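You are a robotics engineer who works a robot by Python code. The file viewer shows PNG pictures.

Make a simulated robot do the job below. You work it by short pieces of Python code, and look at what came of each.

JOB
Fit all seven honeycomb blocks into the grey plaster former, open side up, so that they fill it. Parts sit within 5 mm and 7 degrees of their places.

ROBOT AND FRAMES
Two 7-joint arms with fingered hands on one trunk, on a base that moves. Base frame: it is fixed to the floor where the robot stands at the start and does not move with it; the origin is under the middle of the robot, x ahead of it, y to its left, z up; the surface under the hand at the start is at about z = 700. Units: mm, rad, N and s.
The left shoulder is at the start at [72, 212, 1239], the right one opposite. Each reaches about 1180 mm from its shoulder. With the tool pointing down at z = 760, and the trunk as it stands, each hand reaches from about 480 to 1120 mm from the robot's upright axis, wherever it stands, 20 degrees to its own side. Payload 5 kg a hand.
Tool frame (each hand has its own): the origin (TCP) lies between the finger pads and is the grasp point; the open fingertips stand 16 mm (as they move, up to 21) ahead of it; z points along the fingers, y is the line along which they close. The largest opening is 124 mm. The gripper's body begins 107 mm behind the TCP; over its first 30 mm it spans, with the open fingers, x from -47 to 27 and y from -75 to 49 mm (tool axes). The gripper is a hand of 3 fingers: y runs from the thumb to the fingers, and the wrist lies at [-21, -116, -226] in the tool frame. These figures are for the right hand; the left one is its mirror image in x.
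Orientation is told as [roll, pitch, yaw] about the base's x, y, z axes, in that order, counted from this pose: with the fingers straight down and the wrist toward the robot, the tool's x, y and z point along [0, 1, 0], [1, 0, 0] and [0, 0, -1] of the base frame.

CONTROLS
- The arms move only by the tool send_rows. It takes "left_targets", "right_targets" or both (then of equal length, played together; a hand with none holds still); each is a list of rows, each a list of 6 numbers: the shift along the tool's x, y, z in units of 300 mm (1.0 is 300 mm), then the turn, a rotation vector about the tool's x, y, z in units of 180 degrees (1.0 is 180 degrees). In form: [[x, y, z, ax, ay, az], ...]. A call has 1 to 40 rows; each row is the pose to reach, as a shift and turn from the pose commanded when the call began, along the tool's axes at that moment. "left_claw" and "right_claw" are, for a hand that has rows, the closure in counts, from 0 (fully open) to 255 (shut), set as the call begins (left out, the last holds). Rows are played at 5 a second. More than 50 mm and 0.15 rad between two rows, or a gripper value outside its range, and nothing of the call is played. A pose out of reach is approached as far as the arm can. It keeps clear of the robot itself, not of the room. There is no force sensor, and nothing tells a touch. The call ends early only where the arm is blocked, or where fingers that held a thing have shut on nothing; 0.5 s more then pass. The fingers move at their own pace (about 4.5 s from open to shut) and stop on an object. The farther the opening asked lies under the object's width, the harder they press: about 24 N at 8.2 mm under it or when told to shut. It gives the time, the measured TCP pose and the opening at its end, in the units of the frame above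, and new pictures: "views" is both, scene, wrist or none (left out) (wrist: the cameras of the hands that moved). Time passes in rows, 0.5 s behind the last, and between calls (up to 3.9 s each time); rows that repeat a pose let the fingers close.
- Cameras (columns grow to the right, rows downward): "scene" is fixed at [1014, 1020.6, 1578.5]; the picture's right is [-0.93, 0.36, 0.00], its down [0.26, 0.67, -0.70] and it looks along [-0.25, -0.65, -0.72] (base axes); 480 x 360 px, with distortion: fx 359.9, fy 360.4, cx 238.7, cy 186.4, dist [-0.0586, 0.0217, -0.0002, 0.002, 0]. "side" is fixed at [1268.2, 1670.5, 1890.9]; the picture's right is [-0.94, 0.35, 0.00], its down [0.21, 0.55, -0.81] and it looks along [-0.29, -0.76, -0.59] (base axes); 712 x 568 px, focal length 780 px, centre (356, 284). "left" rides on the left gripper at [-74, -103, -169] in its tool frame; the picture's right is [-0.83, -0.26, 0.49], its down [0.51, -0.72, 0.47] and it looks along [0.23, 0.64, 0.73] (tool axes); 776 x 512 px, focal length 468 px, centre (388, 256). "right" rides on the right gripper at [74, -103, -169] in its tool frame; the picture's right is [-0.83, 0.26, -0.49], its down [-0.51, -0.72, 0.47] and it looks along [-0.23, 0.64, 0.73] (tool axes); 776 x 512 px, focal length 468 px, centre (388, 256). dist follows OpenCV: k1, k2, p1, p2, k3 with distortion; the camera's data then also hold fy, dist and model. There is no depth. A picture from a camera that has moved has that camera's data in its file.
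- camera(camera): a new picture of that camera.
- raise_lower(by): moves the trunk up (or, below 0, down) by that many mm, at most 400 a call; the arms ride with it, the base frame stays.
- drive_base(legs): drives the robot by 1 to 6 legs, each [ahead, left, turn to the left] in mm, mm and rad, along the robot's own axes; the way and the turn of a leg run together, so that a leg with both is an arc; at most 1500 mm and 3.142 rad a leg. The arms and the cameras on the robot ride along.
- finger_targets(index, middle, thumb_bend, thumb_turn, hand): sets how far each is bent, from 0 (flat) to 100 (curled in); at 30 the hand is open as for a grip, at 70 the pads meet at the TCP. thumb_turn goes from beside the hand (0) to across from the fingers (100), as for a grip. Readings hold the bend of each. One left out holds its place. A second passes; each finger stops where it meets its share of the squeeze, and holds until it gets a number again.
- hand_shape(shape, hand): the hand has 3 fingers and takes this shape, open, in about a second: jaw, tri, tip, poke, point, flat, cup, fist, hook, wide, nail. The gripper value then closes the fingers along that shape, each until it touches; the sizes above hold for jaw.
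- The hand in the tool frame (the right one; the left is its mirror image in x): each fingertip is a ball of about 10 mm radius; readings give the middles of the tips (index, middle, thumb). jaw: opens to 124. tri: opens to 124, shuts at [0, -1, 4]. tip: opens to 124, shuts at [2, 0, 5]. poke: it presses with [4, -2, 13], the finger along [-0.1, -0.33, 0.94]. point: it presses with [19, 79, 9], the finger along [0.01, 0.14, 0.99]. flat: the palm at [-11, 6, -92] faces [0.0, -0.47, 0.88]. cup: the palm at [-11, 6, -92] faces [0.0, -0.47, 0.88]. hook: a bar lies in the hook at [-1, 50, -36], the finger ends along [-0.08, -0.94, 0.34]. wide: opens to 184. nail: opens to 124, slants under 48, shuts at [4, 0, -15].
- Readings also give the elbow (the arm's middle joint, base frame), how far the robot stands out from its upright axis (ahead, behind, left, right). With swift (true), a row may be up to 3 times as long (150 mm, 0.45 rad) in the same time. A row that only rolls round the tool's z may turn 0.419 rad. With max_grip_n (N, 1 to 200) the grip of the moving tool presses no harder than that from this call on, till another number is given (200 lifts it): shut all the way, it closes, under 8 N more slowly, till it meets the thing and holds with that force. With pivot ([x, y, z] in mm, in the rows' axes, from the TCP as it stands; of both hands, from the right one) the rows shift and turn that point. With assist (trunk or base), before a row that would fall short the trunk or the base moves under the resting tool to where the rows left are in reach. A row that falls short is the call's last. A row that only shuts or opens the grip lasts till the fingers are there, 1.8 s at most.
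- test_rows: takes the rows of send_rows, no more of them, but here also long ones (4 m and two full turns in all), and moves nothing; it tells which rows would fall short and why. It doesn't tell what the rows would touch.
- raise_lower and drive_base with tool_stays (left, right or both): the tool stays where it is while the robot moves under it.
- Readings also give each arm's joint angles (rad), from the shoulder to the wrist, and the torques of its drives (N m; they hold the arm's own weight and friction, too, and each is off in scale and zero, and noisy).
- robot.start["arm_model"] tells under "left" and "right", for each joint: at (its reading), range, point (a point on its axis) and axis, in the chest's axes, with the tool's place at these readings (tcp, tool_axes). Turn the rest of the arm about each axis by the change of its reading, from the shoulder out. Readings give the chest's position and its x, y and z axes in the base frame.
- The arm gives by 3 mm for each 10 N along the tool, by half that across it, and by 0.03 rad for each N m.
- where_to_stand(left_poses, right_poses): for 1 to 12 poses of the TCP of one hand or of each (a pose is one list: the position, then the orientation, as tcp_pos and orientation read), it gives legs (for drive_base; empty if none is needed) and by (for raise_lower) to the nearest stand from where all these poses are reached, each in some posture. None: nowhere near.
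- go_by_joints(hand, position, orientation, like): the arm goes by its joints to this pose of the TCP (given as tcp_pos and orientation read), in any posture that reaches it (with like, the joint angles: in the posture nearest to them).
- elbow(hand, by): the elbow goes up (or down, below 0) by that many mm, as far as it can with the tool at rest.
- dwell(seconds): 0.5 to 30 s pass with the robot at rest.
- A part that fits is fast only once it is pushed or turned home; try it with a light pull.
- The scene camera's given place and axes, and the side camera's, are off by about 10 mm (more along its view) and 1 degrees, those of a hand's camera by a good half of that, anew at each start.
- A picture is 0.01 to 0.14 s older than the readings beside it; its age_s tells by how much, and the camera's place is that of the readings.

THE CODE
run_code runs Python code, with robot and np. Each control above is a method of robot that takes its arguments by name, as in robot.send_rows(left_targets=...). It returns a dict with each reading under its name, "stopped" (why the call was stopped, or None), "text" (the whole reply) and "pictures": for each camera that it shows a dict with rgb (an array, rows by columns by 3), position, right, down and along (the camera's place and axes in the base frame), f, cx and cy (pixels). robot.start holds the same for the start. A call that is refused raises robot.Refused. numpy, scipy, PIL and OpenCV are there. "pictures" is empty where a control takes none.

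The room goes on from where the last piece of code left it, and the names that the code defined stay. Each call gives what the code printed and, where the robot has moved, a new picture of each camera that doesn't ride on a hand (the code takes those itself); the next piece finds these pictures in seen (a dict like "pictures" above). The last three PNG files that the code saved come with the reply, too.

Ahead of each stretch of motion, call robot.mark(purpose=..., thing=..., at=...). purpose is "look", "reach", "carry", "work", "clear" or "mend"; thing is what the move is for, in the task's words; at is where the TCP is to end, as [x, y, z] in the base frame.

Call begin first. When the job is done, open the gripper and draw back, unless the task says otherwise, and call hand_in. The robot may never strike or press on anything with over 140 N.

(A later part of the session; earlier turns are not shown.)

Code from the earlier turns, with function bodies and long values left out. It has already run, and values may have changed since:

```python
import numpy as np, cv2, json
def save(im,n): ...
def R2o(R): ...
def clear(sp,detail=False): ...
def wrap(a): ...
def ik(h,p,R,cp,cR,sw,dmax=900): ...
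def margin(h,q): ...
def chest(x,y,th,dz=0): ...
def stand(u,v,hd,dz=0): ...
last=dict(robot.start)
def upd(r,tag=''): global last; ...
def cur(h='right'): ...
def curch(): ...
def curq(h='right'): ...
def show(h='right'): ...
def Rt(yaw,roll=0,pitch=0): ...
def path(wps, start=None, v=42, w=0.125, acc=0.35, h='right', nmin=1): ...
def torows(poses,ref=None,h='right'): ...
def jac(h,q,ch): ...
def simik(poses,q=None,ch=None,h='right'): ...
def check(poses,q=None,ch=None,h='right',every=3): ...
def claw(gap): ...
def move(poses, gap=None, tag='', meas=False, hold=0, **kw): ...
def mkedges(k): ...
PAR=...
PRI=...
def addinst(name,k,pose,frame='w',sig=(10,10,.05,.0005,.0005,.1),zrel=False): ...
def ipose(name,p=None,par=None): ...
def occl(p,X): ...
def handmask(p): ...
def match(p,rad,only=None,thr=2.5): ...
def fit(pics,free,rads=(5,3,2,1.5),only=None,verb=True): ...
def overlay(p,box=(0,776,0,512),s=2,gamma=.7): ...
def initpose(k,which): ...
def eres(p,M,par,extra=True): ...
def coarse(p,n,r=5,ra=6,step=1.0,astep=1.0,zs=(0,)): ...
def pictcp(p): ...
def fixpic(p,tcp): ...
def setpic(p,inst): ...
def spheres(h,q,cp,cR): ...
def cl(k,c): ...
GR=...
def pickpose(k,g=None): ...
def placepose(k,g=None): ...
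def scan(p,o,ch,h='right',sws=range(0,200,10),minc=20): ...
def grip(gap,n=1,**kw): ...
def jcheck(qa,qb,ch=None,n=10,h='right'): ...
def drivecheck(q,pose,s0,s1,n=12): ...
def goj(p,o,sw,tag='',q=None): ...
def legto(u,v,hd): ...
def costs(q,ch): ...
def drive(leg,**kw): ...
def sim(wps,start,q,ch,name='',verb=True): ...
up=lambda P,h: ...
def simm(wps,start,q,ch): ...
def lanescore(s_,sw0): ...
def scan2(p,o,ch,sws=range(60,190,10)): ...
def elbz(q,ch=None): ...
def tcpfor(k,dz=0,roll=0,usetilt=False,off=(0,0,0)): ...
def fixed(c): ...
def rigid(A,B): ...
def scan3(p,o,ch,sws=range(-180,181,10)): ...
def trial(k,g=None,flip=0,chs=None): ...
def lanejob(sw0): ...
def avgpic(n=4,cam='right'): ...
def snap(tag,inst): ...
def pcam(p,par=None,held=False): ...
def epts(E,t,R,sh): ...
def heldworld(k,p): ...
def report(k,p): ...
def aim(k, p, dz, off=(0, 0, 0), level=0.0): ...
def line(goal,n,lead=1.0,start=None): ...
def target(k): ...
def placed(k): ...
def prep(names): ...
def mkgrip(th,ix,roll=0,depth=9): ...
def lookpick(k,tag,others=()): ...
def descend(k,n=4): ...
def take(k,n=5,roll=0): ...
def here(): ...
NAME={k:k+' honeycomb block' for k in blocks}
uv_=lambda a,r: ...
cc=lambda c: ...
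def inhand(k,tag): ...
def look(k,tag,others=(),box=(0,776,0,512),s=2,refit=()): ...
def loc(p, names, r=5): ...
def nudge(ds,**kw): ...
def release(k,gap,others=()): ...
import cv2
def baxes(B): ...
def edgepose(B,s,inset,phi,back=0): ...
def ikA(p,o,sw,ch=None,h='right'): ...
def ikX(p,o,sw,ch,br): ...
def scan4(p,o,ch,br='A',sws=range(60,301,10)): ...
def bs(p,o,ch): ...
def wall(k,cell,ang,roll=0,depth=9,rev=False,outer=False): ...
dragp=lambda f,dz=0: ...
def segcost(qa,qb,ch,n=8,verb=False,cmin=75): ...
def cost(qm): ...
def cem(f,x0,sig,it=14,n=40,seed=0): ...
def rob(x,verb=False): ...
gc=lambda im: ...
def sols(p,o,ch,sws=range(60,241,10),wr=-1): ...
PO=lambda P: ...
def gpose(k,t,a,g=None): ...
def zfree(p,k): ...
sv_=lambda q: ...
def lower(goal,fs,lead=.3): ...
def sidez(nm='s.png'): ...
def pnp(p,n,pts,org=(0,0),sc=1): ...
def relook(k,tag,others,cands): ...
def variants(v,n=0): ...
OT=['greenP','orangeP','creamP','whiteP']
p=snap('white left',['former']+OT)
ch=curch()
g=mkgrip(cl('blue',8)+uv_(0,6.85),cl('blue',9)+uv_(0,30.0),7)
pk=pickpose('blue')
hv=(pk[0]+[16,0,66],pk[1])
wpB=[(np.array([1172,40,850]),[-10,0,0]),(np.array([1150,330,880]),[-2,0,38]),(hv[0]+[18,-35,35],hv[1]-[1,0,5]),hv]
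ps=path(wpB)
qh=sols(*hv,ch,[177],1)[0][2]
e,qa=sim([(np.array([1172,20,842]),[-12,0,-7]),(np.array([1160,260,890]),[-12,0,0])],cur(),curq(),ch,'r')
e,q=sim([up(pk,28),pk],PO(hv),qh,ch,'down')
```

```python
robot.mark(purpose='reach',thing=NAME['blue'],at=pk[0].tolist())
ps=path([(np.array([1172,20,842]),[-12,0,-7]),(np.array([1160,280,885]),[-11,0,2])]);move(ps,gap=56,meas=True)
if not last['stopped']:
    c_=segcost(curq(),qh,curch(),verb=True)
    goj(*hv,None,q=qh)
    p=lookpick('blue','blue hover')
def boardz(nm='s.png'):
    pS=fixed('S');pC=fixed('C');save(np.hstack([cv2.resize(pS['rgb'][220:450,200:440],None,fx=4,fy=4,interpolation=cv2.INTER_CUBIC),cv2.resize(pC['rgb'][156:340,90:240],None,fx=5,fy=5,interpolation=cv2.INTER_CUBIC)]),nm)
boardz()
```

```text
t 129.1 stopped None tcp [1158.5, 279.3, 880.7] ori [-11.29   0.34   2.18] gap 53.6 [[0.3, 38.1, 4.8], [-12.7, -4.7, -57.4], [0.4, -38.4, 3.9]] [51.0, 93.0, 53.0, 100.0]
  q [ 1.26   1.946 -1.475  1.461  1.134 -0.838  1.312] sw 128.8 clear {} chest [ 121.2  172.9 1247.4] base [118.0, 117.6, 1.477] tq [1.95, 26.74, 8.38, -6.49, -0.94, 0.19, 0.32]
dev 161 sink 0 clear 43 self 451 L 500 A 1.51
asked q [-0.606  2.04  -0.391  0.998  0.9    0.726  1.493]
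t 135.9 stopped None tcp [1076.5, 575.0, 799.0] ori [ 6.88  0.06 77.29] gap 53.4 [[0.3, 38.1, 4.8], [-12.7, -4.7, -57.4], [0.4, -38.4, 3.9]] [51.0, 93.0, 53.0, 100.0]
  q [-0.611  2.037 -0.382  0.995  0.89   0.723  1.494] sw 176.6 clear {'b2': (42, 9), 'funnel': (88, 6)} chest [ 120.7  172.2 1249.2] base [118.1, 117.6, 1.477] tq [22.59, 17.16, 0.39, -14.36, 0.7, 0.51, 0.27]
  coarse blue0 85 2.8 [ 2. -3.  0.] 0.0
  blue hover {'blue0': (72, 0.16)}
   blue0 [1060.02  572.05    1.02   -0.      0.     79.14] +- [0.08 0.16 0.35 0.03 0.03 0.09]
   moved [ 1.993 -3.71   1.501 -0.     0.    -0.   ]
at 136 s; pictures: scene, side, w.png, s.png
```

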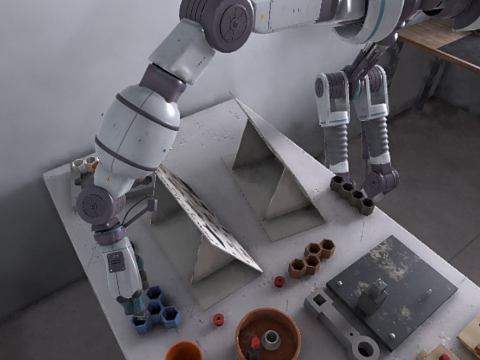

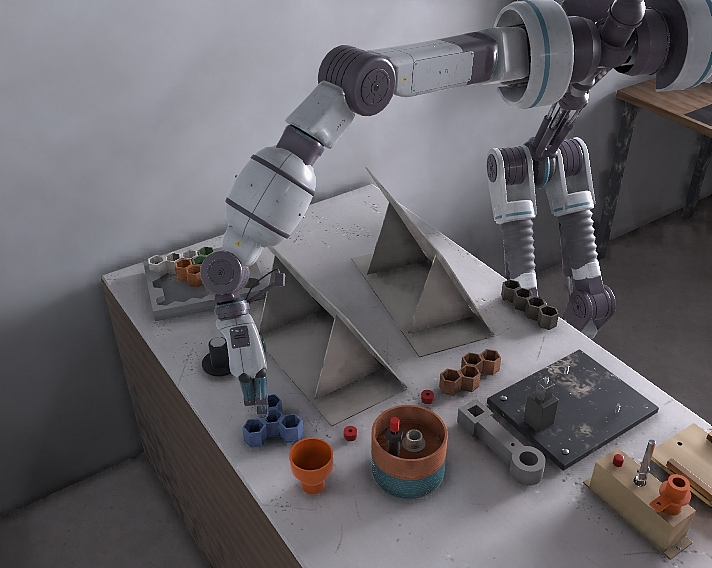

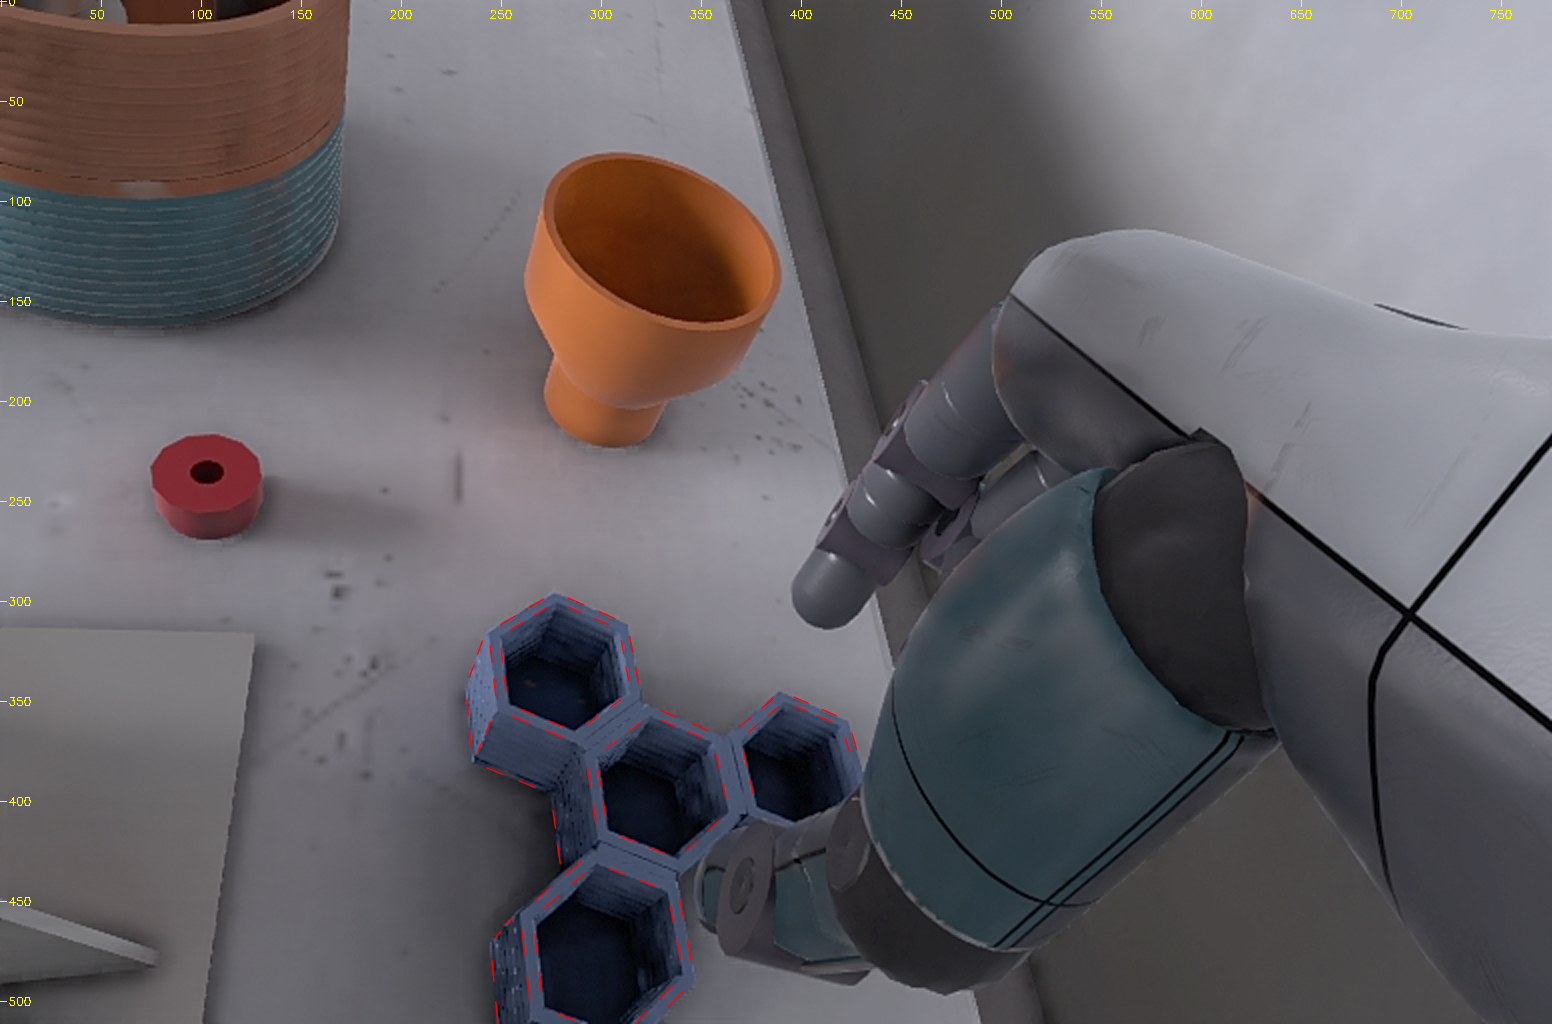

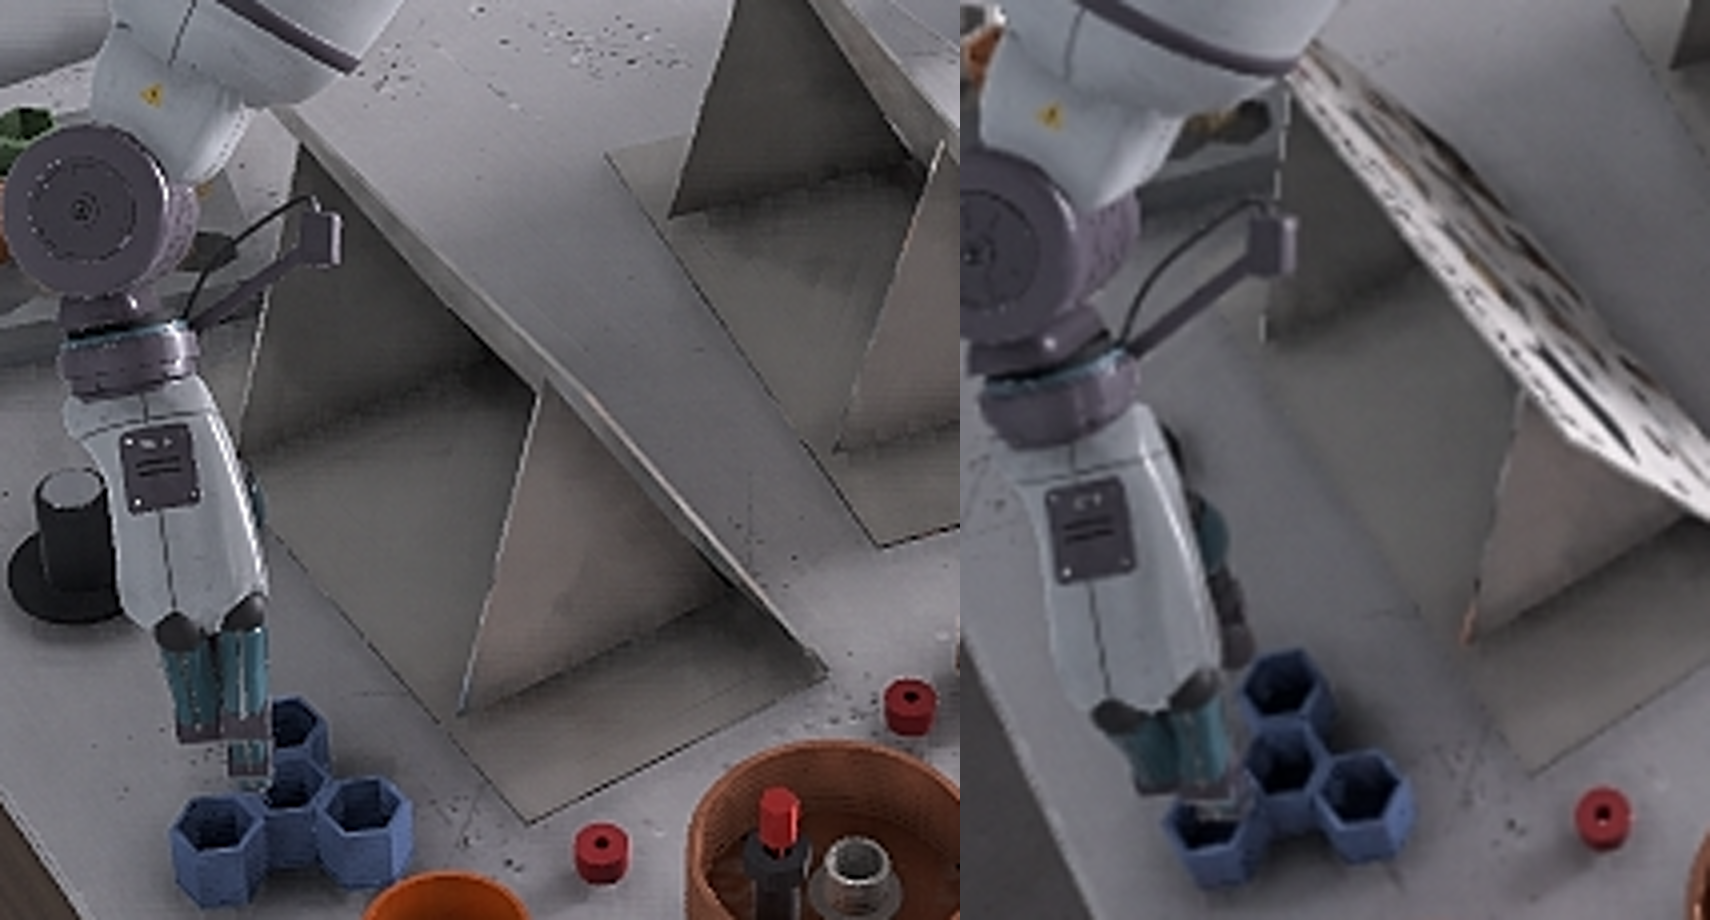

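```python
pk=pickpose('blue');ps=line(PO(pk),5,.6,start=cur());check(ps,every=1);move(ps,meas=True)
p=lookpick('blue','blue down');print(cur()[0]-pickpose('blue')[0]);boardz()
```

```text
0 [1071.  574.  785.] q [-0.64  2.03 -0.35  1.    0.9   0.71  1.48] sw 176 {'b2': (36, 9), 'funnel': (83, 6)} 
   1 [1064.  572.  766.] q [-0.68  2.01 -0.31  1.01  0.91  0.69  1.45] sw 175 {'b2': (30, 9), 'funnel': (77, 6)} 
   2 [1061.  571.  750.] q [-0.74  2.   -0.25  0.99  0.92  0.68  1.43] sw 175 {'b2': (34, 9), 'funnel': (73, 5)} 
   3 [1061.  571.  738.] q [-0.79  2.   -0.21  0.97  0.93  0.68  1.43] sw 176 {'b2': (39, 9), 'table': (88, 6), 'funnel': (70, 5)} 
   4 [1061.  571.  734.] q [-0.81  2.   -0.19  0.96  0.93  0.68  1.42] sw 176 {'b2': (36, 13), 'table': (84, 6), 'funnel': (70, 5)} 
t 137.3 stopped None tcp [1059.9, 569.8, 735.4] ori [ 6.88  0.06 77.29] gap 53.4 [[0.3, 38.1, 4.8], [-12.7, -4.7, -57.4], [0.4, -38.4, 3.9]] [51.0, 93.0, 53.0, 100.0]
  q [-0.798  2.005 -0.208  0.974  0.944  0.682  1.414] sw 176.2 clear {'b2': (37, 13), 'table': (85, 6), 'funnel': (69, 5)} chest [ 120.6  172.6 1249.3] base [118.1, 117.6, 1.477] tq [22.32, 10.06, 0.08, -13.24, 0.82, 0.49, 0.22]
  coarse blue0 64 2.7 [-1.  -0.5  0. ] 0.0
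  blue down {'blue0': (56, 0.14)}
   blue0 [1058.68  571.22    1.61   -0.      0.     79.09] +- [0.07 0.12 0.22 0.03 0.03 0.09]
   moved [-1.342 -0.831  0.592  0.    -0.    -0.001]
[-0.166 -0.46   0.854]
at 137 s; pictures: scene, side, w.png, s.png
```

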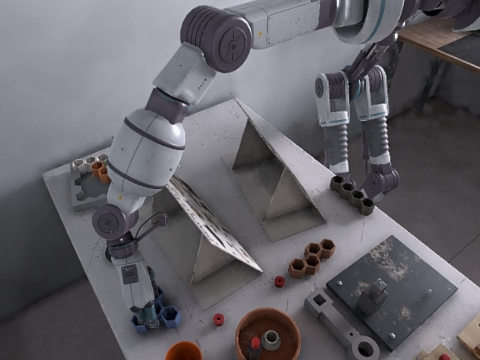

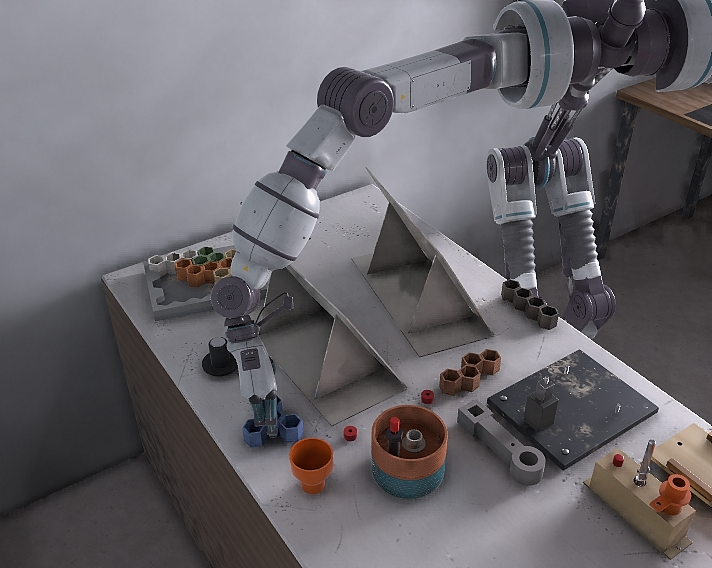

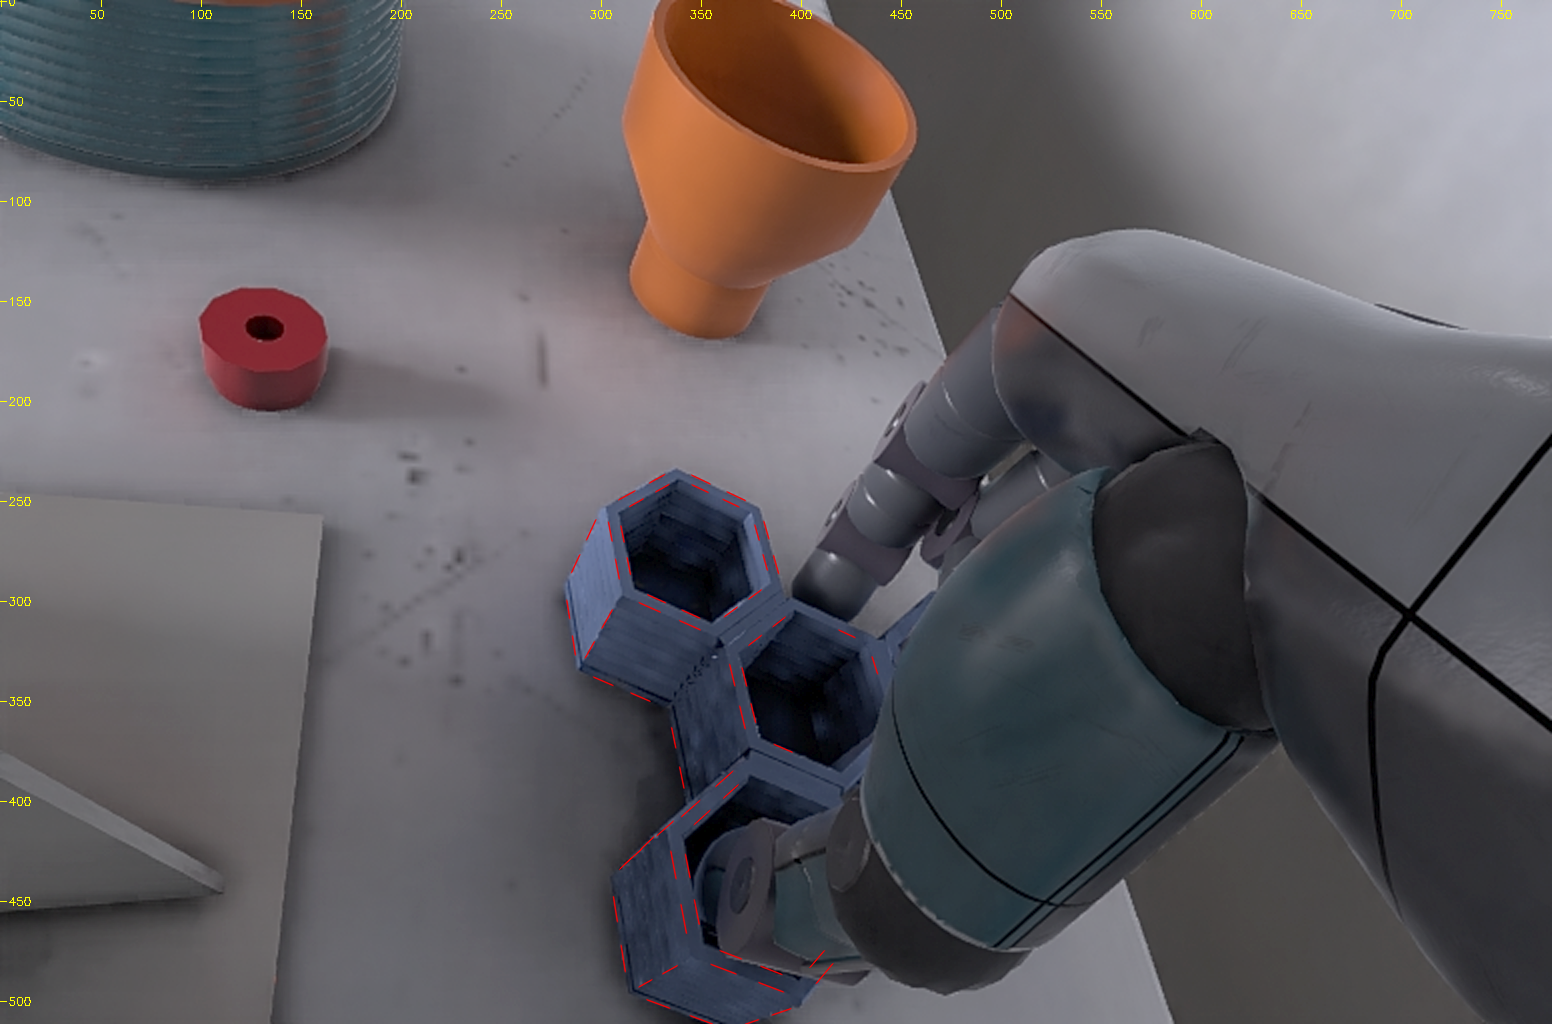

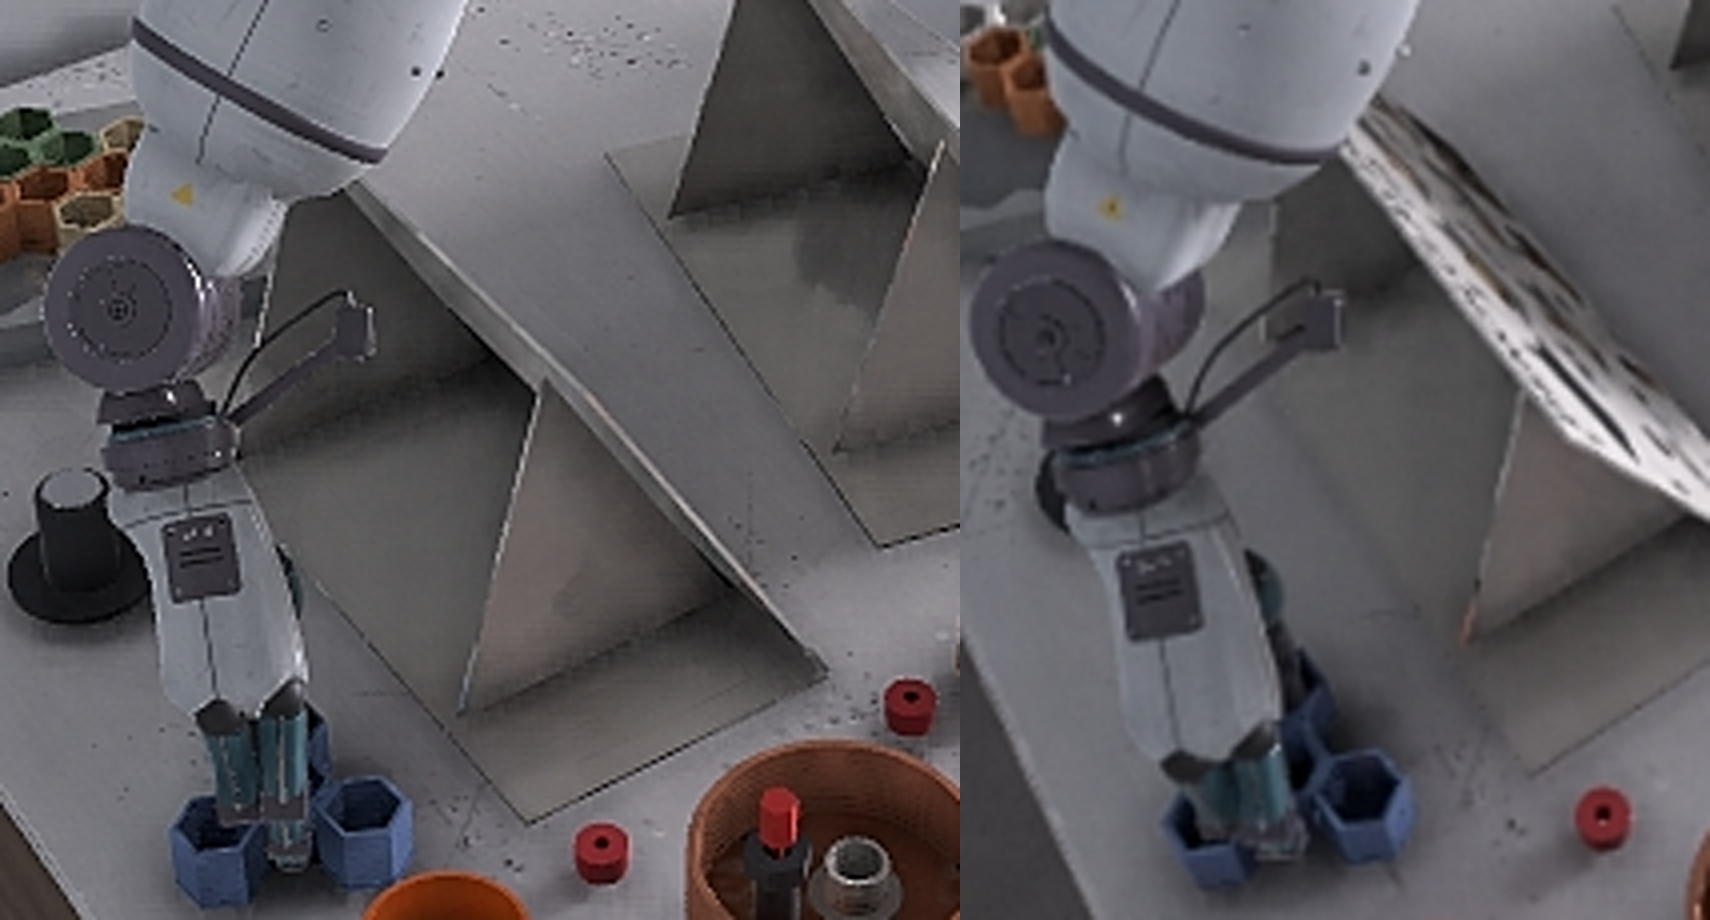

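```python
p=take('blue',n=4)
ch=curch();pl=tcpfor('blue',58,usetilt=True);pl[1][2]=np.degrees(wrap(np.radians(pl[1][2])));print(pl)
p0=cur()[0];o0=np.degrees(R2o(cur()[1]))
wpW=[(p0+[3,0,22],o0),(p0+[28,-12,85],o0),(np.array([1125,420,865]),o0*.75+pl[1]*.25),(np.array([1180,200,875]),o0*.25+pl[1]*.75),(pl[0]+[12,15,30],pl[1]),pl]
ps=path(wpW);check(ps,every=2);print([float(sv_(x[0])[-1]) for x in simik(ps)])
e,q=sim([tcpfor('blue',0,usetilt=True)],ps[-1],simik(ps)[-1][0],ch,'down');print(sv_(q))
```

```text
t 139.3 stopped None tcp [1060.3, 570.0, 733.8] ori [ 6.88  0.11 77.29] gap 41.6 [[0.0, 30.0, 5.8], [-13.2, -4.3, -69.9], [0.3, -29.8, 3.0]] [56.0, 100.0, 57.0, 100.0]
  q [-0.798  2.005 -0.208  0.974  0.944  0.682  1.414] sw 176.2 clear {'b2': (37, 13), 'table': (85, 6), 'funnel': (69, 5)} chest [ 120.8  172.7 1249.3] base [118.1, 117.6, 1.477] tq [23.1, 11.32, 0.83, -13.25, 0.9, 0.62, 0.23]
  coarse blueH 60 2.42 [-0.5  0.   0. ] 0.0
  blue shut {'blueH': (54, 0.13)}
   blueH [ 0.98  2.82  8.94 -6.86  0.    2.04] +- [0.14 0.11 0.28 0.22 0.22 0.13]
(array([1132.72 ,   70.287,  803.198]), array([ 6.862, -0.005, -3.691]))
   0 [1062.  570.  751.] q [-0.73  2.01 -0.26  0.99  0.93  0.69  1.43] sw 176 {'b2': (33, 9), 'funnel': (75, 5)} 
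   1 [1072.  568.  784.] q [-0.63  2.02 -0.36  1.    0.91  0.71  1.46] sw 177 {'b2': (35, 9), 'funnel': (88, 6)} 
   3 [1101.  529.  840.] q [-0.43  2.03 -0.59  1.03  0.9   0.75  1.51] sw 178 {'b2': (72, 9)} 
   5 [1117.  454.  861.] q [-0.18  2.04 -0.87  1.18  1.02  0.67  1.49] sw -180 {'b2': (77, 9)} 
   7 [1138.  377.  868.] q [-0.03  2.04 -1.08  1.26  1.17  0.6   1.48] sw -177 {'b2': (80, 9)} 
   9 [1161.  304.  873.] q [ 0.04  2.04 -1.23  1.29  1.32  0.55  1.52] sw -173 {'b2': (86, 9)} 
   11 [1178.  233.  875.] q [ 0.09  2.04 -1.36  1.32  1.46  0.49  1.57] sw -168 {'b2': (90, 9)} 
   13 [1175.  163.  870.] q [ 0.14  2.04 -1.47  1.39  1.64  0.42  1.55] sw -165 {'b2': (82, 9)} 
   15 [1151.   96.  842.] q [ 0.15  2.02 -1.55  1.47  1.95  0.39  1.41] sw -162 {'b2': (59, 9)} 
   17 [1133.   70.  803.] q [ 0.12  1.96 -1.56  1.48  2.08  0.45  1.3 ] sw -159 {'b2': (46, 9)} 
[0.096, 0.099, 0.099, 0.104, 0.114, 0.123, 0.128, 0.13, 0.129, 0.126, 0.122, 0.116, 0.11, 0.101, 0.094, 0.098, 0.109, 0.113]
down          n=3 sw -160..-159->-160 j2 1.86..1.93 j4min 1.41 marg j2:0.64 dq 0.05 {'b2': (42, 9, 'r0')} [ 0.09  1.86 -1.51  1.41  2.18  0.43  1.19] 
[2.01  1.814 1.25  0.39  0.256 0.11 ]
at 139 s; pictures: scene, side, w.png
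```

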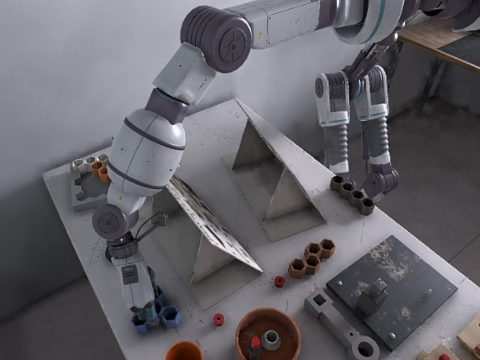

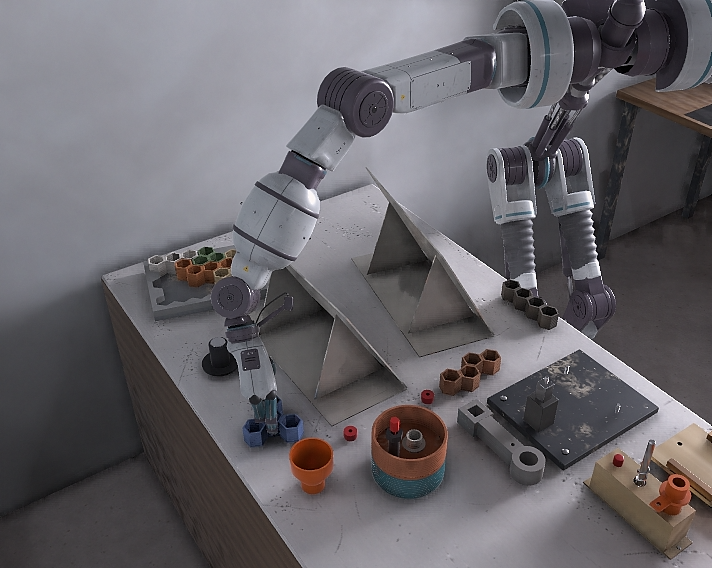

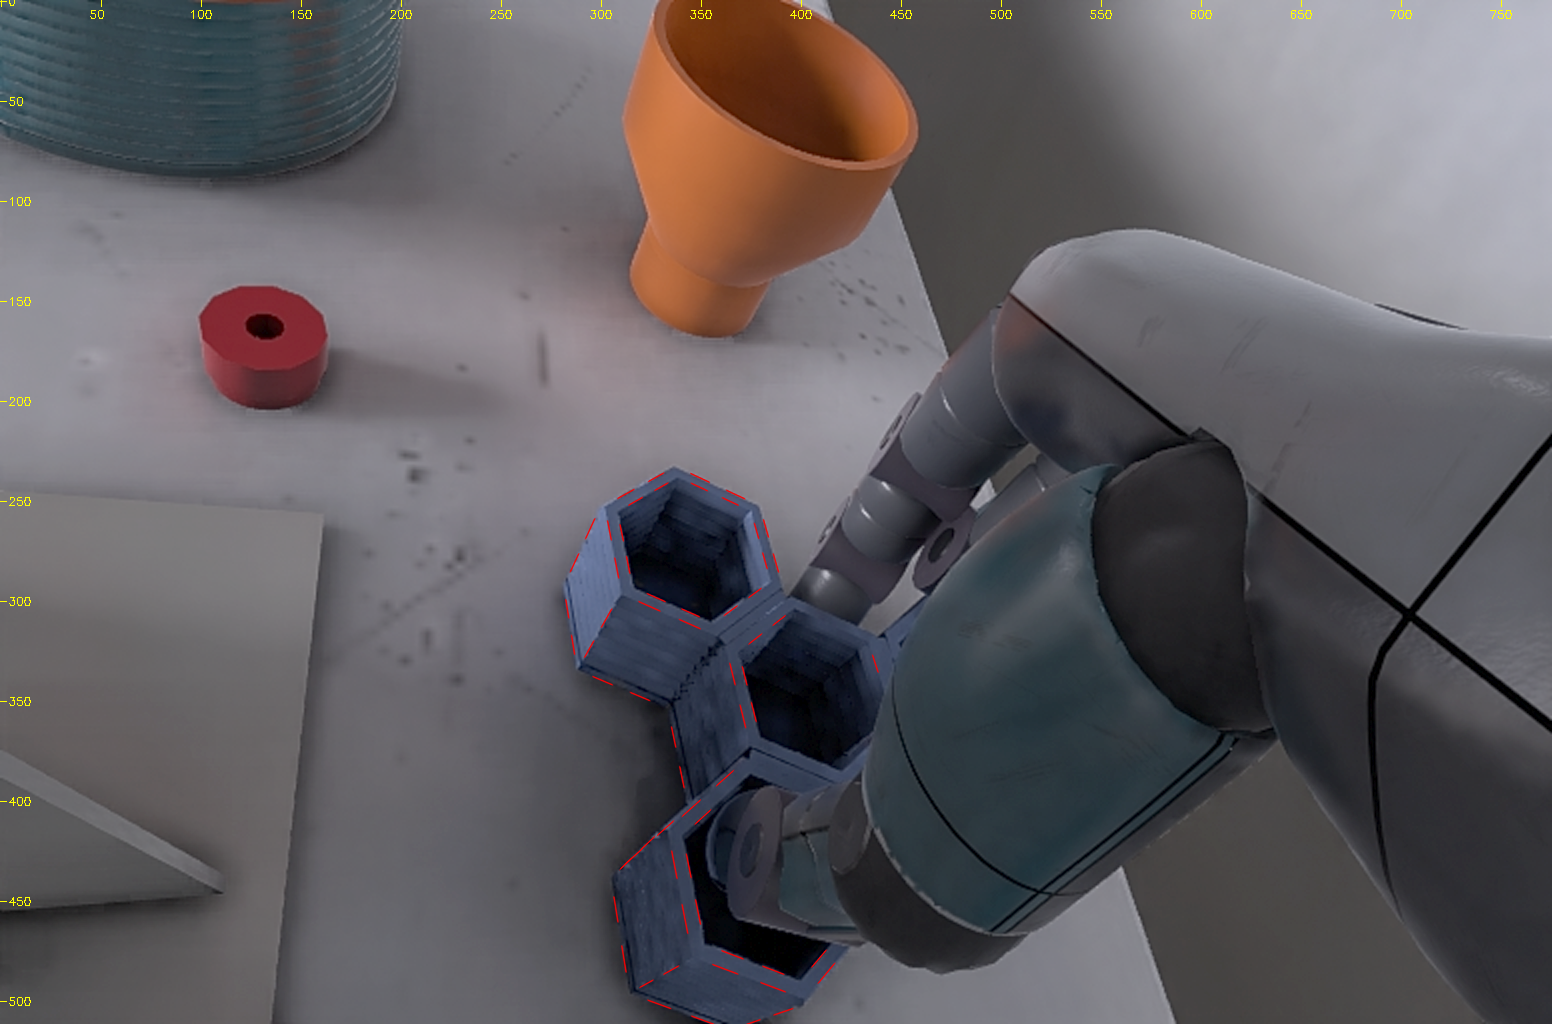

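```python
robot.mark(purpose='carry',thing=NAME['blue'],at=tcpfor('blue',0,usetilt=True)[0].tolist())
vB=PAR['blueH'].copy()
ps=path(wpW,acc=.2);move(ps,meas=True)
p=relook('blue','blue 58',OT,variants(vB));save(overlay(p),'w.png')
```

```text
t 143.6 stopped None tcp [1129.9, 69.4, 799.5] ori [ 6.88  0.4  -3.9 ] gap 40.8 [[0.0, 30.0, 5.8], [-13.5, -4.2, -71.4], [0.3, -29.8, 3.0]] [56.0, 100.0, 57.0, 100.0]
  q [ 0.105  1.958 -1.555  1.487  2.079  0.449  1.302] sw -158.6 clear {'b2': (44, 9)} chest [ 121.3  172.8 1248.2] base [118.1, 117.6, 1.477] tq [0.12, 35.16, -5.34, -10.08, 0.64, 0.9, 0.2]
[np.float64(43.1), np.float64(43.1), np.float64(43.1), np.float64(13.1), np.float64(23.5), np.float64(43.1), np.float64(43.1), np.float64(15.2), np.float64(21.8), np.float64(15.6), np.float64(17.5), np.float64(43.1), np.float64(19.4), np.float64(18.7)]
  blue 58 {'blueH': (54, 0.09)}
   blueH [ 1.39  2.94  9.03 -6.91  0.12  1.91] +- [0.12 0.11 0.27 0.2  0.18 0.12]
  blue 58 {'former': (13, 0.07), 'greenP': (1, 0.02)}
   n_blue 58 [-3.38 -2.39  0.48  0.03 -0.03  0.01] +- [0.48 0.5  0.92 0.08 0.08 0.08]
   greenP [1068.4   -11.08  754.53   -0.01    0.02   -1.09] +- [0.89 0.66 0.2  0.06 0.06 1.13]
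   orangeP [1084.89   28.91  754.6     0.02   -0.04   -0.07] +- [1.   1.   0.2  0.06 0.06 1.15]
   creamP [1011.81   47.42  754.51    0.05    0.01   -1.63] +- [1.   1.   0.2  0.06 0.06 1.15]
   whiteP [1152.17  -37.97  754.41    0.01    0.01   -1.6 ] +- [1.   1.   0.2  0.06 0.06 1.15]
   placed green [0.19 0.2  0.14] [-0.01  0.02  0.57]
   placed orange [-0.24  1.15  0.21] [ 0.02 -0.04  1.59]
   placed cream [-0.19 -0.69  0.13] [0.05 0.01 0.02]
   placed white [ 0.48  0.05 -0.  ] [0.01 0.01 0.06]
blue top off [-0.85  3.23 53.95] foot off [-1.2   3.25 53.96] yaw off -0.30 lean [ 0.51 -0.04] 
  feet [[-1.0, 3.1, 53.8], [-1.2, 3.5, 54.3], [-1.2, 3.3, 54.0], [-1.4, 3.1, 53.8]] 
  cmd-meas [0.41 1.29 1.13] [ 0.18 -0.2  -0.09]
at 144 s; pictures: scene, side, w.png
```

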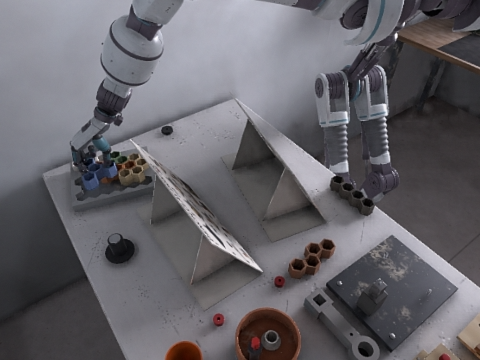

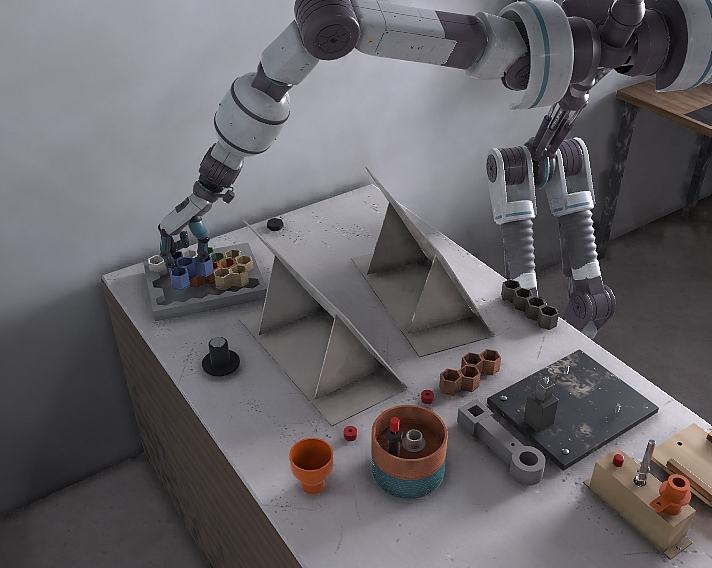

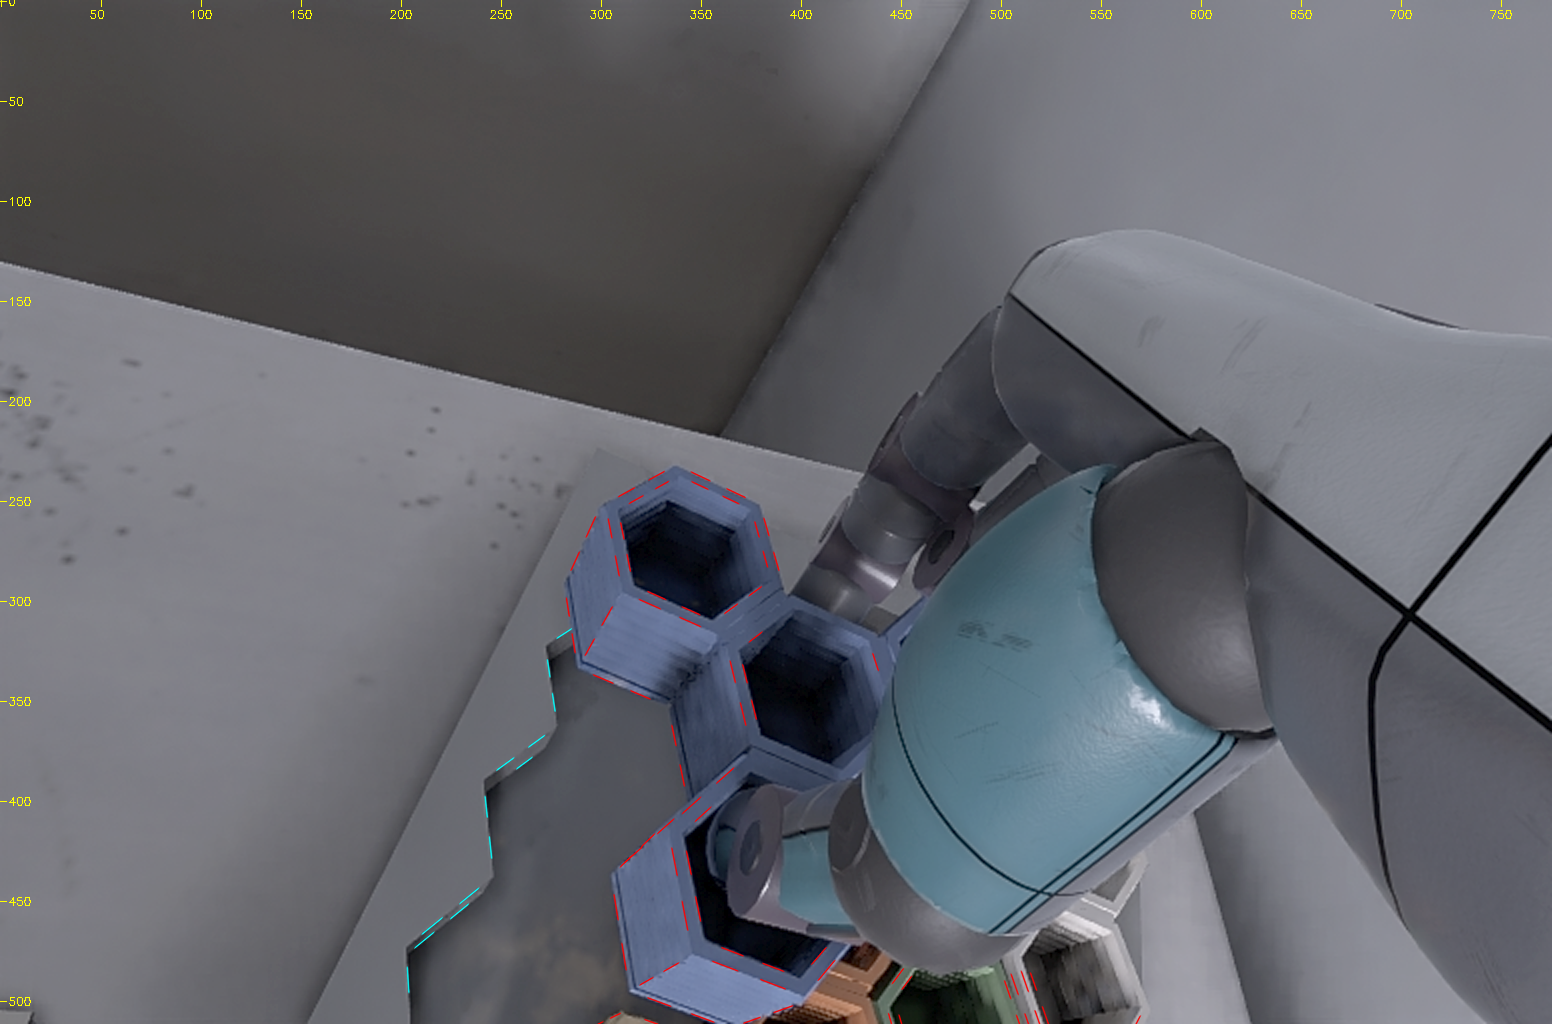

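```python
vB=PAR['blueH'].copy()
ps=[aim('blue',p,dz,o_,level=1) for dz,o_ in((50,(.5,3,0)),(43,(1,2.8,0)),(35,(1,2.6,0)),(27,(.5,1.4,0)),(22.5,(0,.2,0)))];check(ps,every=9);move(ps)
p=relook('blue','blue 22',OT,variants(vB));save(overlay(p,(150,610,150,512),2.7),'w.png')
```

```text
2 [1132.   70.  782.] q [ 0.09  1.92 -1.54  1.46  2.13  0.46  1.25] sw -159 {'b2': (42, 9)} 
   4 [1131.   68.  769.] q [ 0.09  1.9  -1.53  1.45  2.15  0.46  1.23] sw -159 {'b2': (45, 9)} 
t 144.9 stopped None tcp [1131.6, 67.0, 769.4] ori [ 7.22  0.   -3.78] gap 40.8 [[0.0, 30.0, 5.8], [-13.5, -4.2, -71.4], [0.3, -29.8, 3.0]] [56.0, 100.0, 57.0, 100.0]
  q [ 0.091  1.901 -1.532  1.45   2.143  0.457  1.237] sw -158.8 clear {'b2': (45, 9)} chest [ 121.1  172.7 1248.2] base [118.1, 117.6, 1.477] tq [-0.94, 34.8, -4.89, -10.38, 0.76, 0.78, 0.16]
[np.float64(42.2), np.float64(42.2), np.float64(42.1), np.float64(13.1), np.float64(31.4), np.float64(42.2), np.float64(42.2), np.float64(18.3), np.float64(25.6), np.float64(15.1), np.float64(20.6), np.float64(27.0), np.float64(16.5), np.float64(18.6)]
  blue 22 {'blueH': (54, 0.1)}
   blueH [ 1.4   2.93  8.95 -6.58  0.04  1.79] +- [0.14 0.12 0.3  0.2  0.21 0.13]
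  blue 22 {'former': (17, 0.08), 'orangeP': (1, 0.02), 'creamP': (3, 0.12)}
   n_blue 22 [-1.93 -1.51  0.09  0.01 -0.    0.03] +- [0.39 0.41 0.5  0.08 0.08 0.08]
   greenP [1068.49  -10.93  754.53   -0.01    0.02   -1.06] +- [1.   1.   0.2  0.06 0.06 1.15]
   orangeP [1085.13   28.91  754.6     0.02   -0.04   -0.1 ] +- [0.29 1.   0.2  0.06 0.06 1.14]
   creamP [1011.88   47.63  754.51    0.05    0.01   -1.44] +- [0.44 0.68 0.2  0.06 0.06 0.76]
   whiteP [1152.17  -37.97  754.41    0.01    0.01   -1.6 ] +- [1.   1.   0.2  0.06 0.06 1.15]
   placed green [0.28 0.35 0.14] [-0.01  0.02  0.6 ]
   placed orange [-0.    1.15  0.21] [ 0.02 -0.04  1.56]
   placed cream [-0.12 -0.48  0.13] [0.05 0.01 0.21]
   placed white [ 0.48  0.05 -0.  ] [0.01 0.01 0.06]
blue top off [ 0.12 -0.91 24.23] foot off [ 0.13 -0.47 24.24] yaw off -0.35 lean [-0.02 -0.66] 
  feet [[0.4, -0.6, 24.7], [0.1, -0.2, 24.2], [0.1, -0.5, 24.2], [-0.1, -0.6, 23.8]] 
  cmd-meas [-0.33  0.64 -0.25] [-0.17 -0.29  0.1 ]
at 145 s; pictures: scene, side, w.png
```

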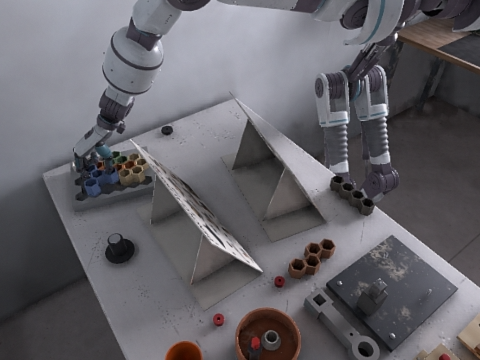

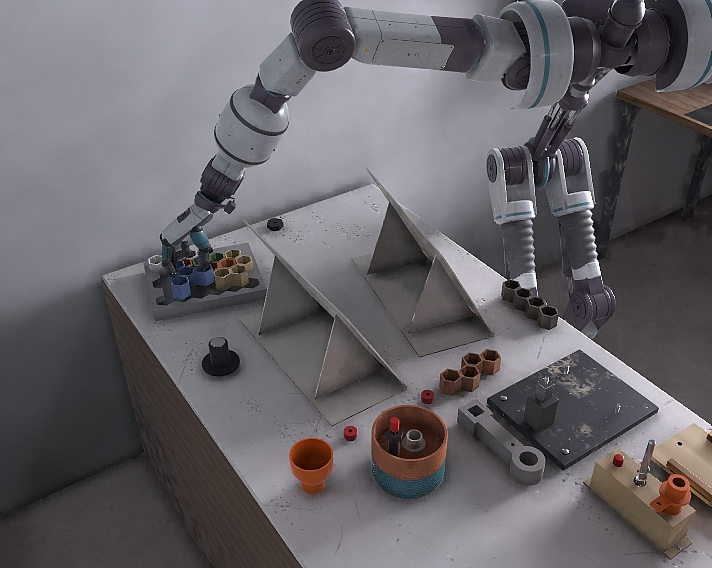

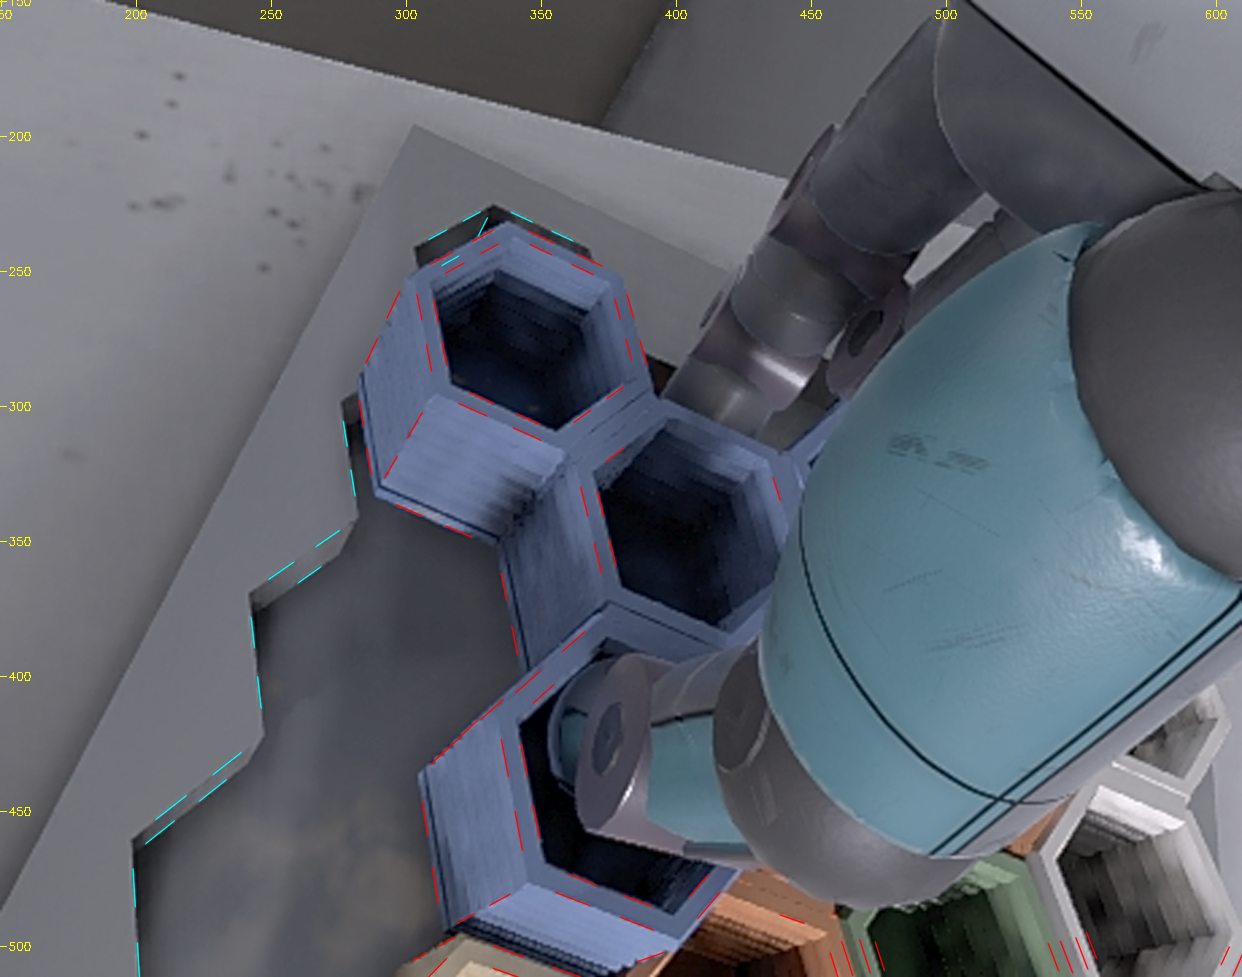

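```python
vB=PAR['blueH'].copy()
move(lower(aim('blue',p,12,(-.1,-.5,0),level=.7),(.3,.7,1.0),.3))
p=relook('blue','blue 12',OT,variants(vB));save(overlay(p,(150,610,150,512),2.7),'w.png')
```

```text
t 145.8 stopped None tcp [1132.0, 66.4, 755.6] ori [ 6.53 -0.46 -3.38] gap 40.8 [[0.0, 30.0, 5.8], [-13.5, -4.2, -71.4], [0.3, -29.8, 3.0]] [56.0, 100.0, 57.0, 100.0]
  q [ 0.079  1.88  -1.511  1.438  2.182  0.452  1.187] sw -159.2 clear {'b2': (44, 9)} chest [ 121.2  172.7 1248.2] base [118.1, 117.6, 1.477] tq [-0.52, 35.59, -5.28, -10.72, 0.76, 0.94, 0.25]
[np.float64(39.8), np.float64(39.8), np.float64(39.7), np.float64(14.3), np.float64(14.0), np.float64(39.8), np.float64(30.2), np.float64(16.1), np.float64(18.1), np.float64(16.1), np.float64(12.1), np.float64(23.4), np.float64(15.7), np.float64(21.0)]
  blue 12 {'blueH': (52, 0.11)}
   blueH [ 1.47  2.94  8.81 -6.78 -0.07  1.77] +- [0.15 0.12 0.32 0.23 0.22 0.14]
  blue 12 {'former': (24, 0.06), 'creamP': (3, 0.07)}
   n_blue 12 [-2.72 -2.04 -1.11  0.02 -0.03 -0.01] +- [0.36 0.38 0.42 0.08 0.08 0.07]
   greenP [1068.49  -10.93  754.53   -0.01    0.02   -1.06] +- [1.   1.   0.2  0.06 0.06 1.15]
   orangeP [1084.89   28.91  754.6     0.02   -0.04   -0.07] +- [1.   1.   0.2  0.06 0.06 1.15]
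   creamP [1011.91   47.76  754.5     0.05    0.01   -1.32] +- [0.44 0.67 0.2  0.06 0.06 0.76]
   whiteP [1152.17  -37.97  754.41    0.01    0.01   -1.6 ] +- [1.   1.   0.2  0.06 0.06 1.15]
   placed green [0.28 0.35 0.14] [-0.01  0.02  0.6 ]
   placed orange [-0.24  1.15  0.21] [ 0.02 -0.04  1.59]
   placed cream [-0.08 -0.35  0.13] [0.05 0.01 0.34]
   placed white [ 0.48  0.05 -0.  ] [0.01 0.01 0.06]
blue top off [-0.02 -0.15 11.11] foot off [ 0.33 -0.33 11.11] yaw off 0.06 lean [-0.52  0.26] 
  feet [[0.3, -0.3, 11.1], [0.3, -0.4, 10.7], [0.3, -0.3, 11.1], [0.4, -0.3, 11.5]] 
  cmd-meas [-0.93  1.43  1.35] [0.09 0.14 0.06]
at 146 s; pictures: scene, side, w.png
```

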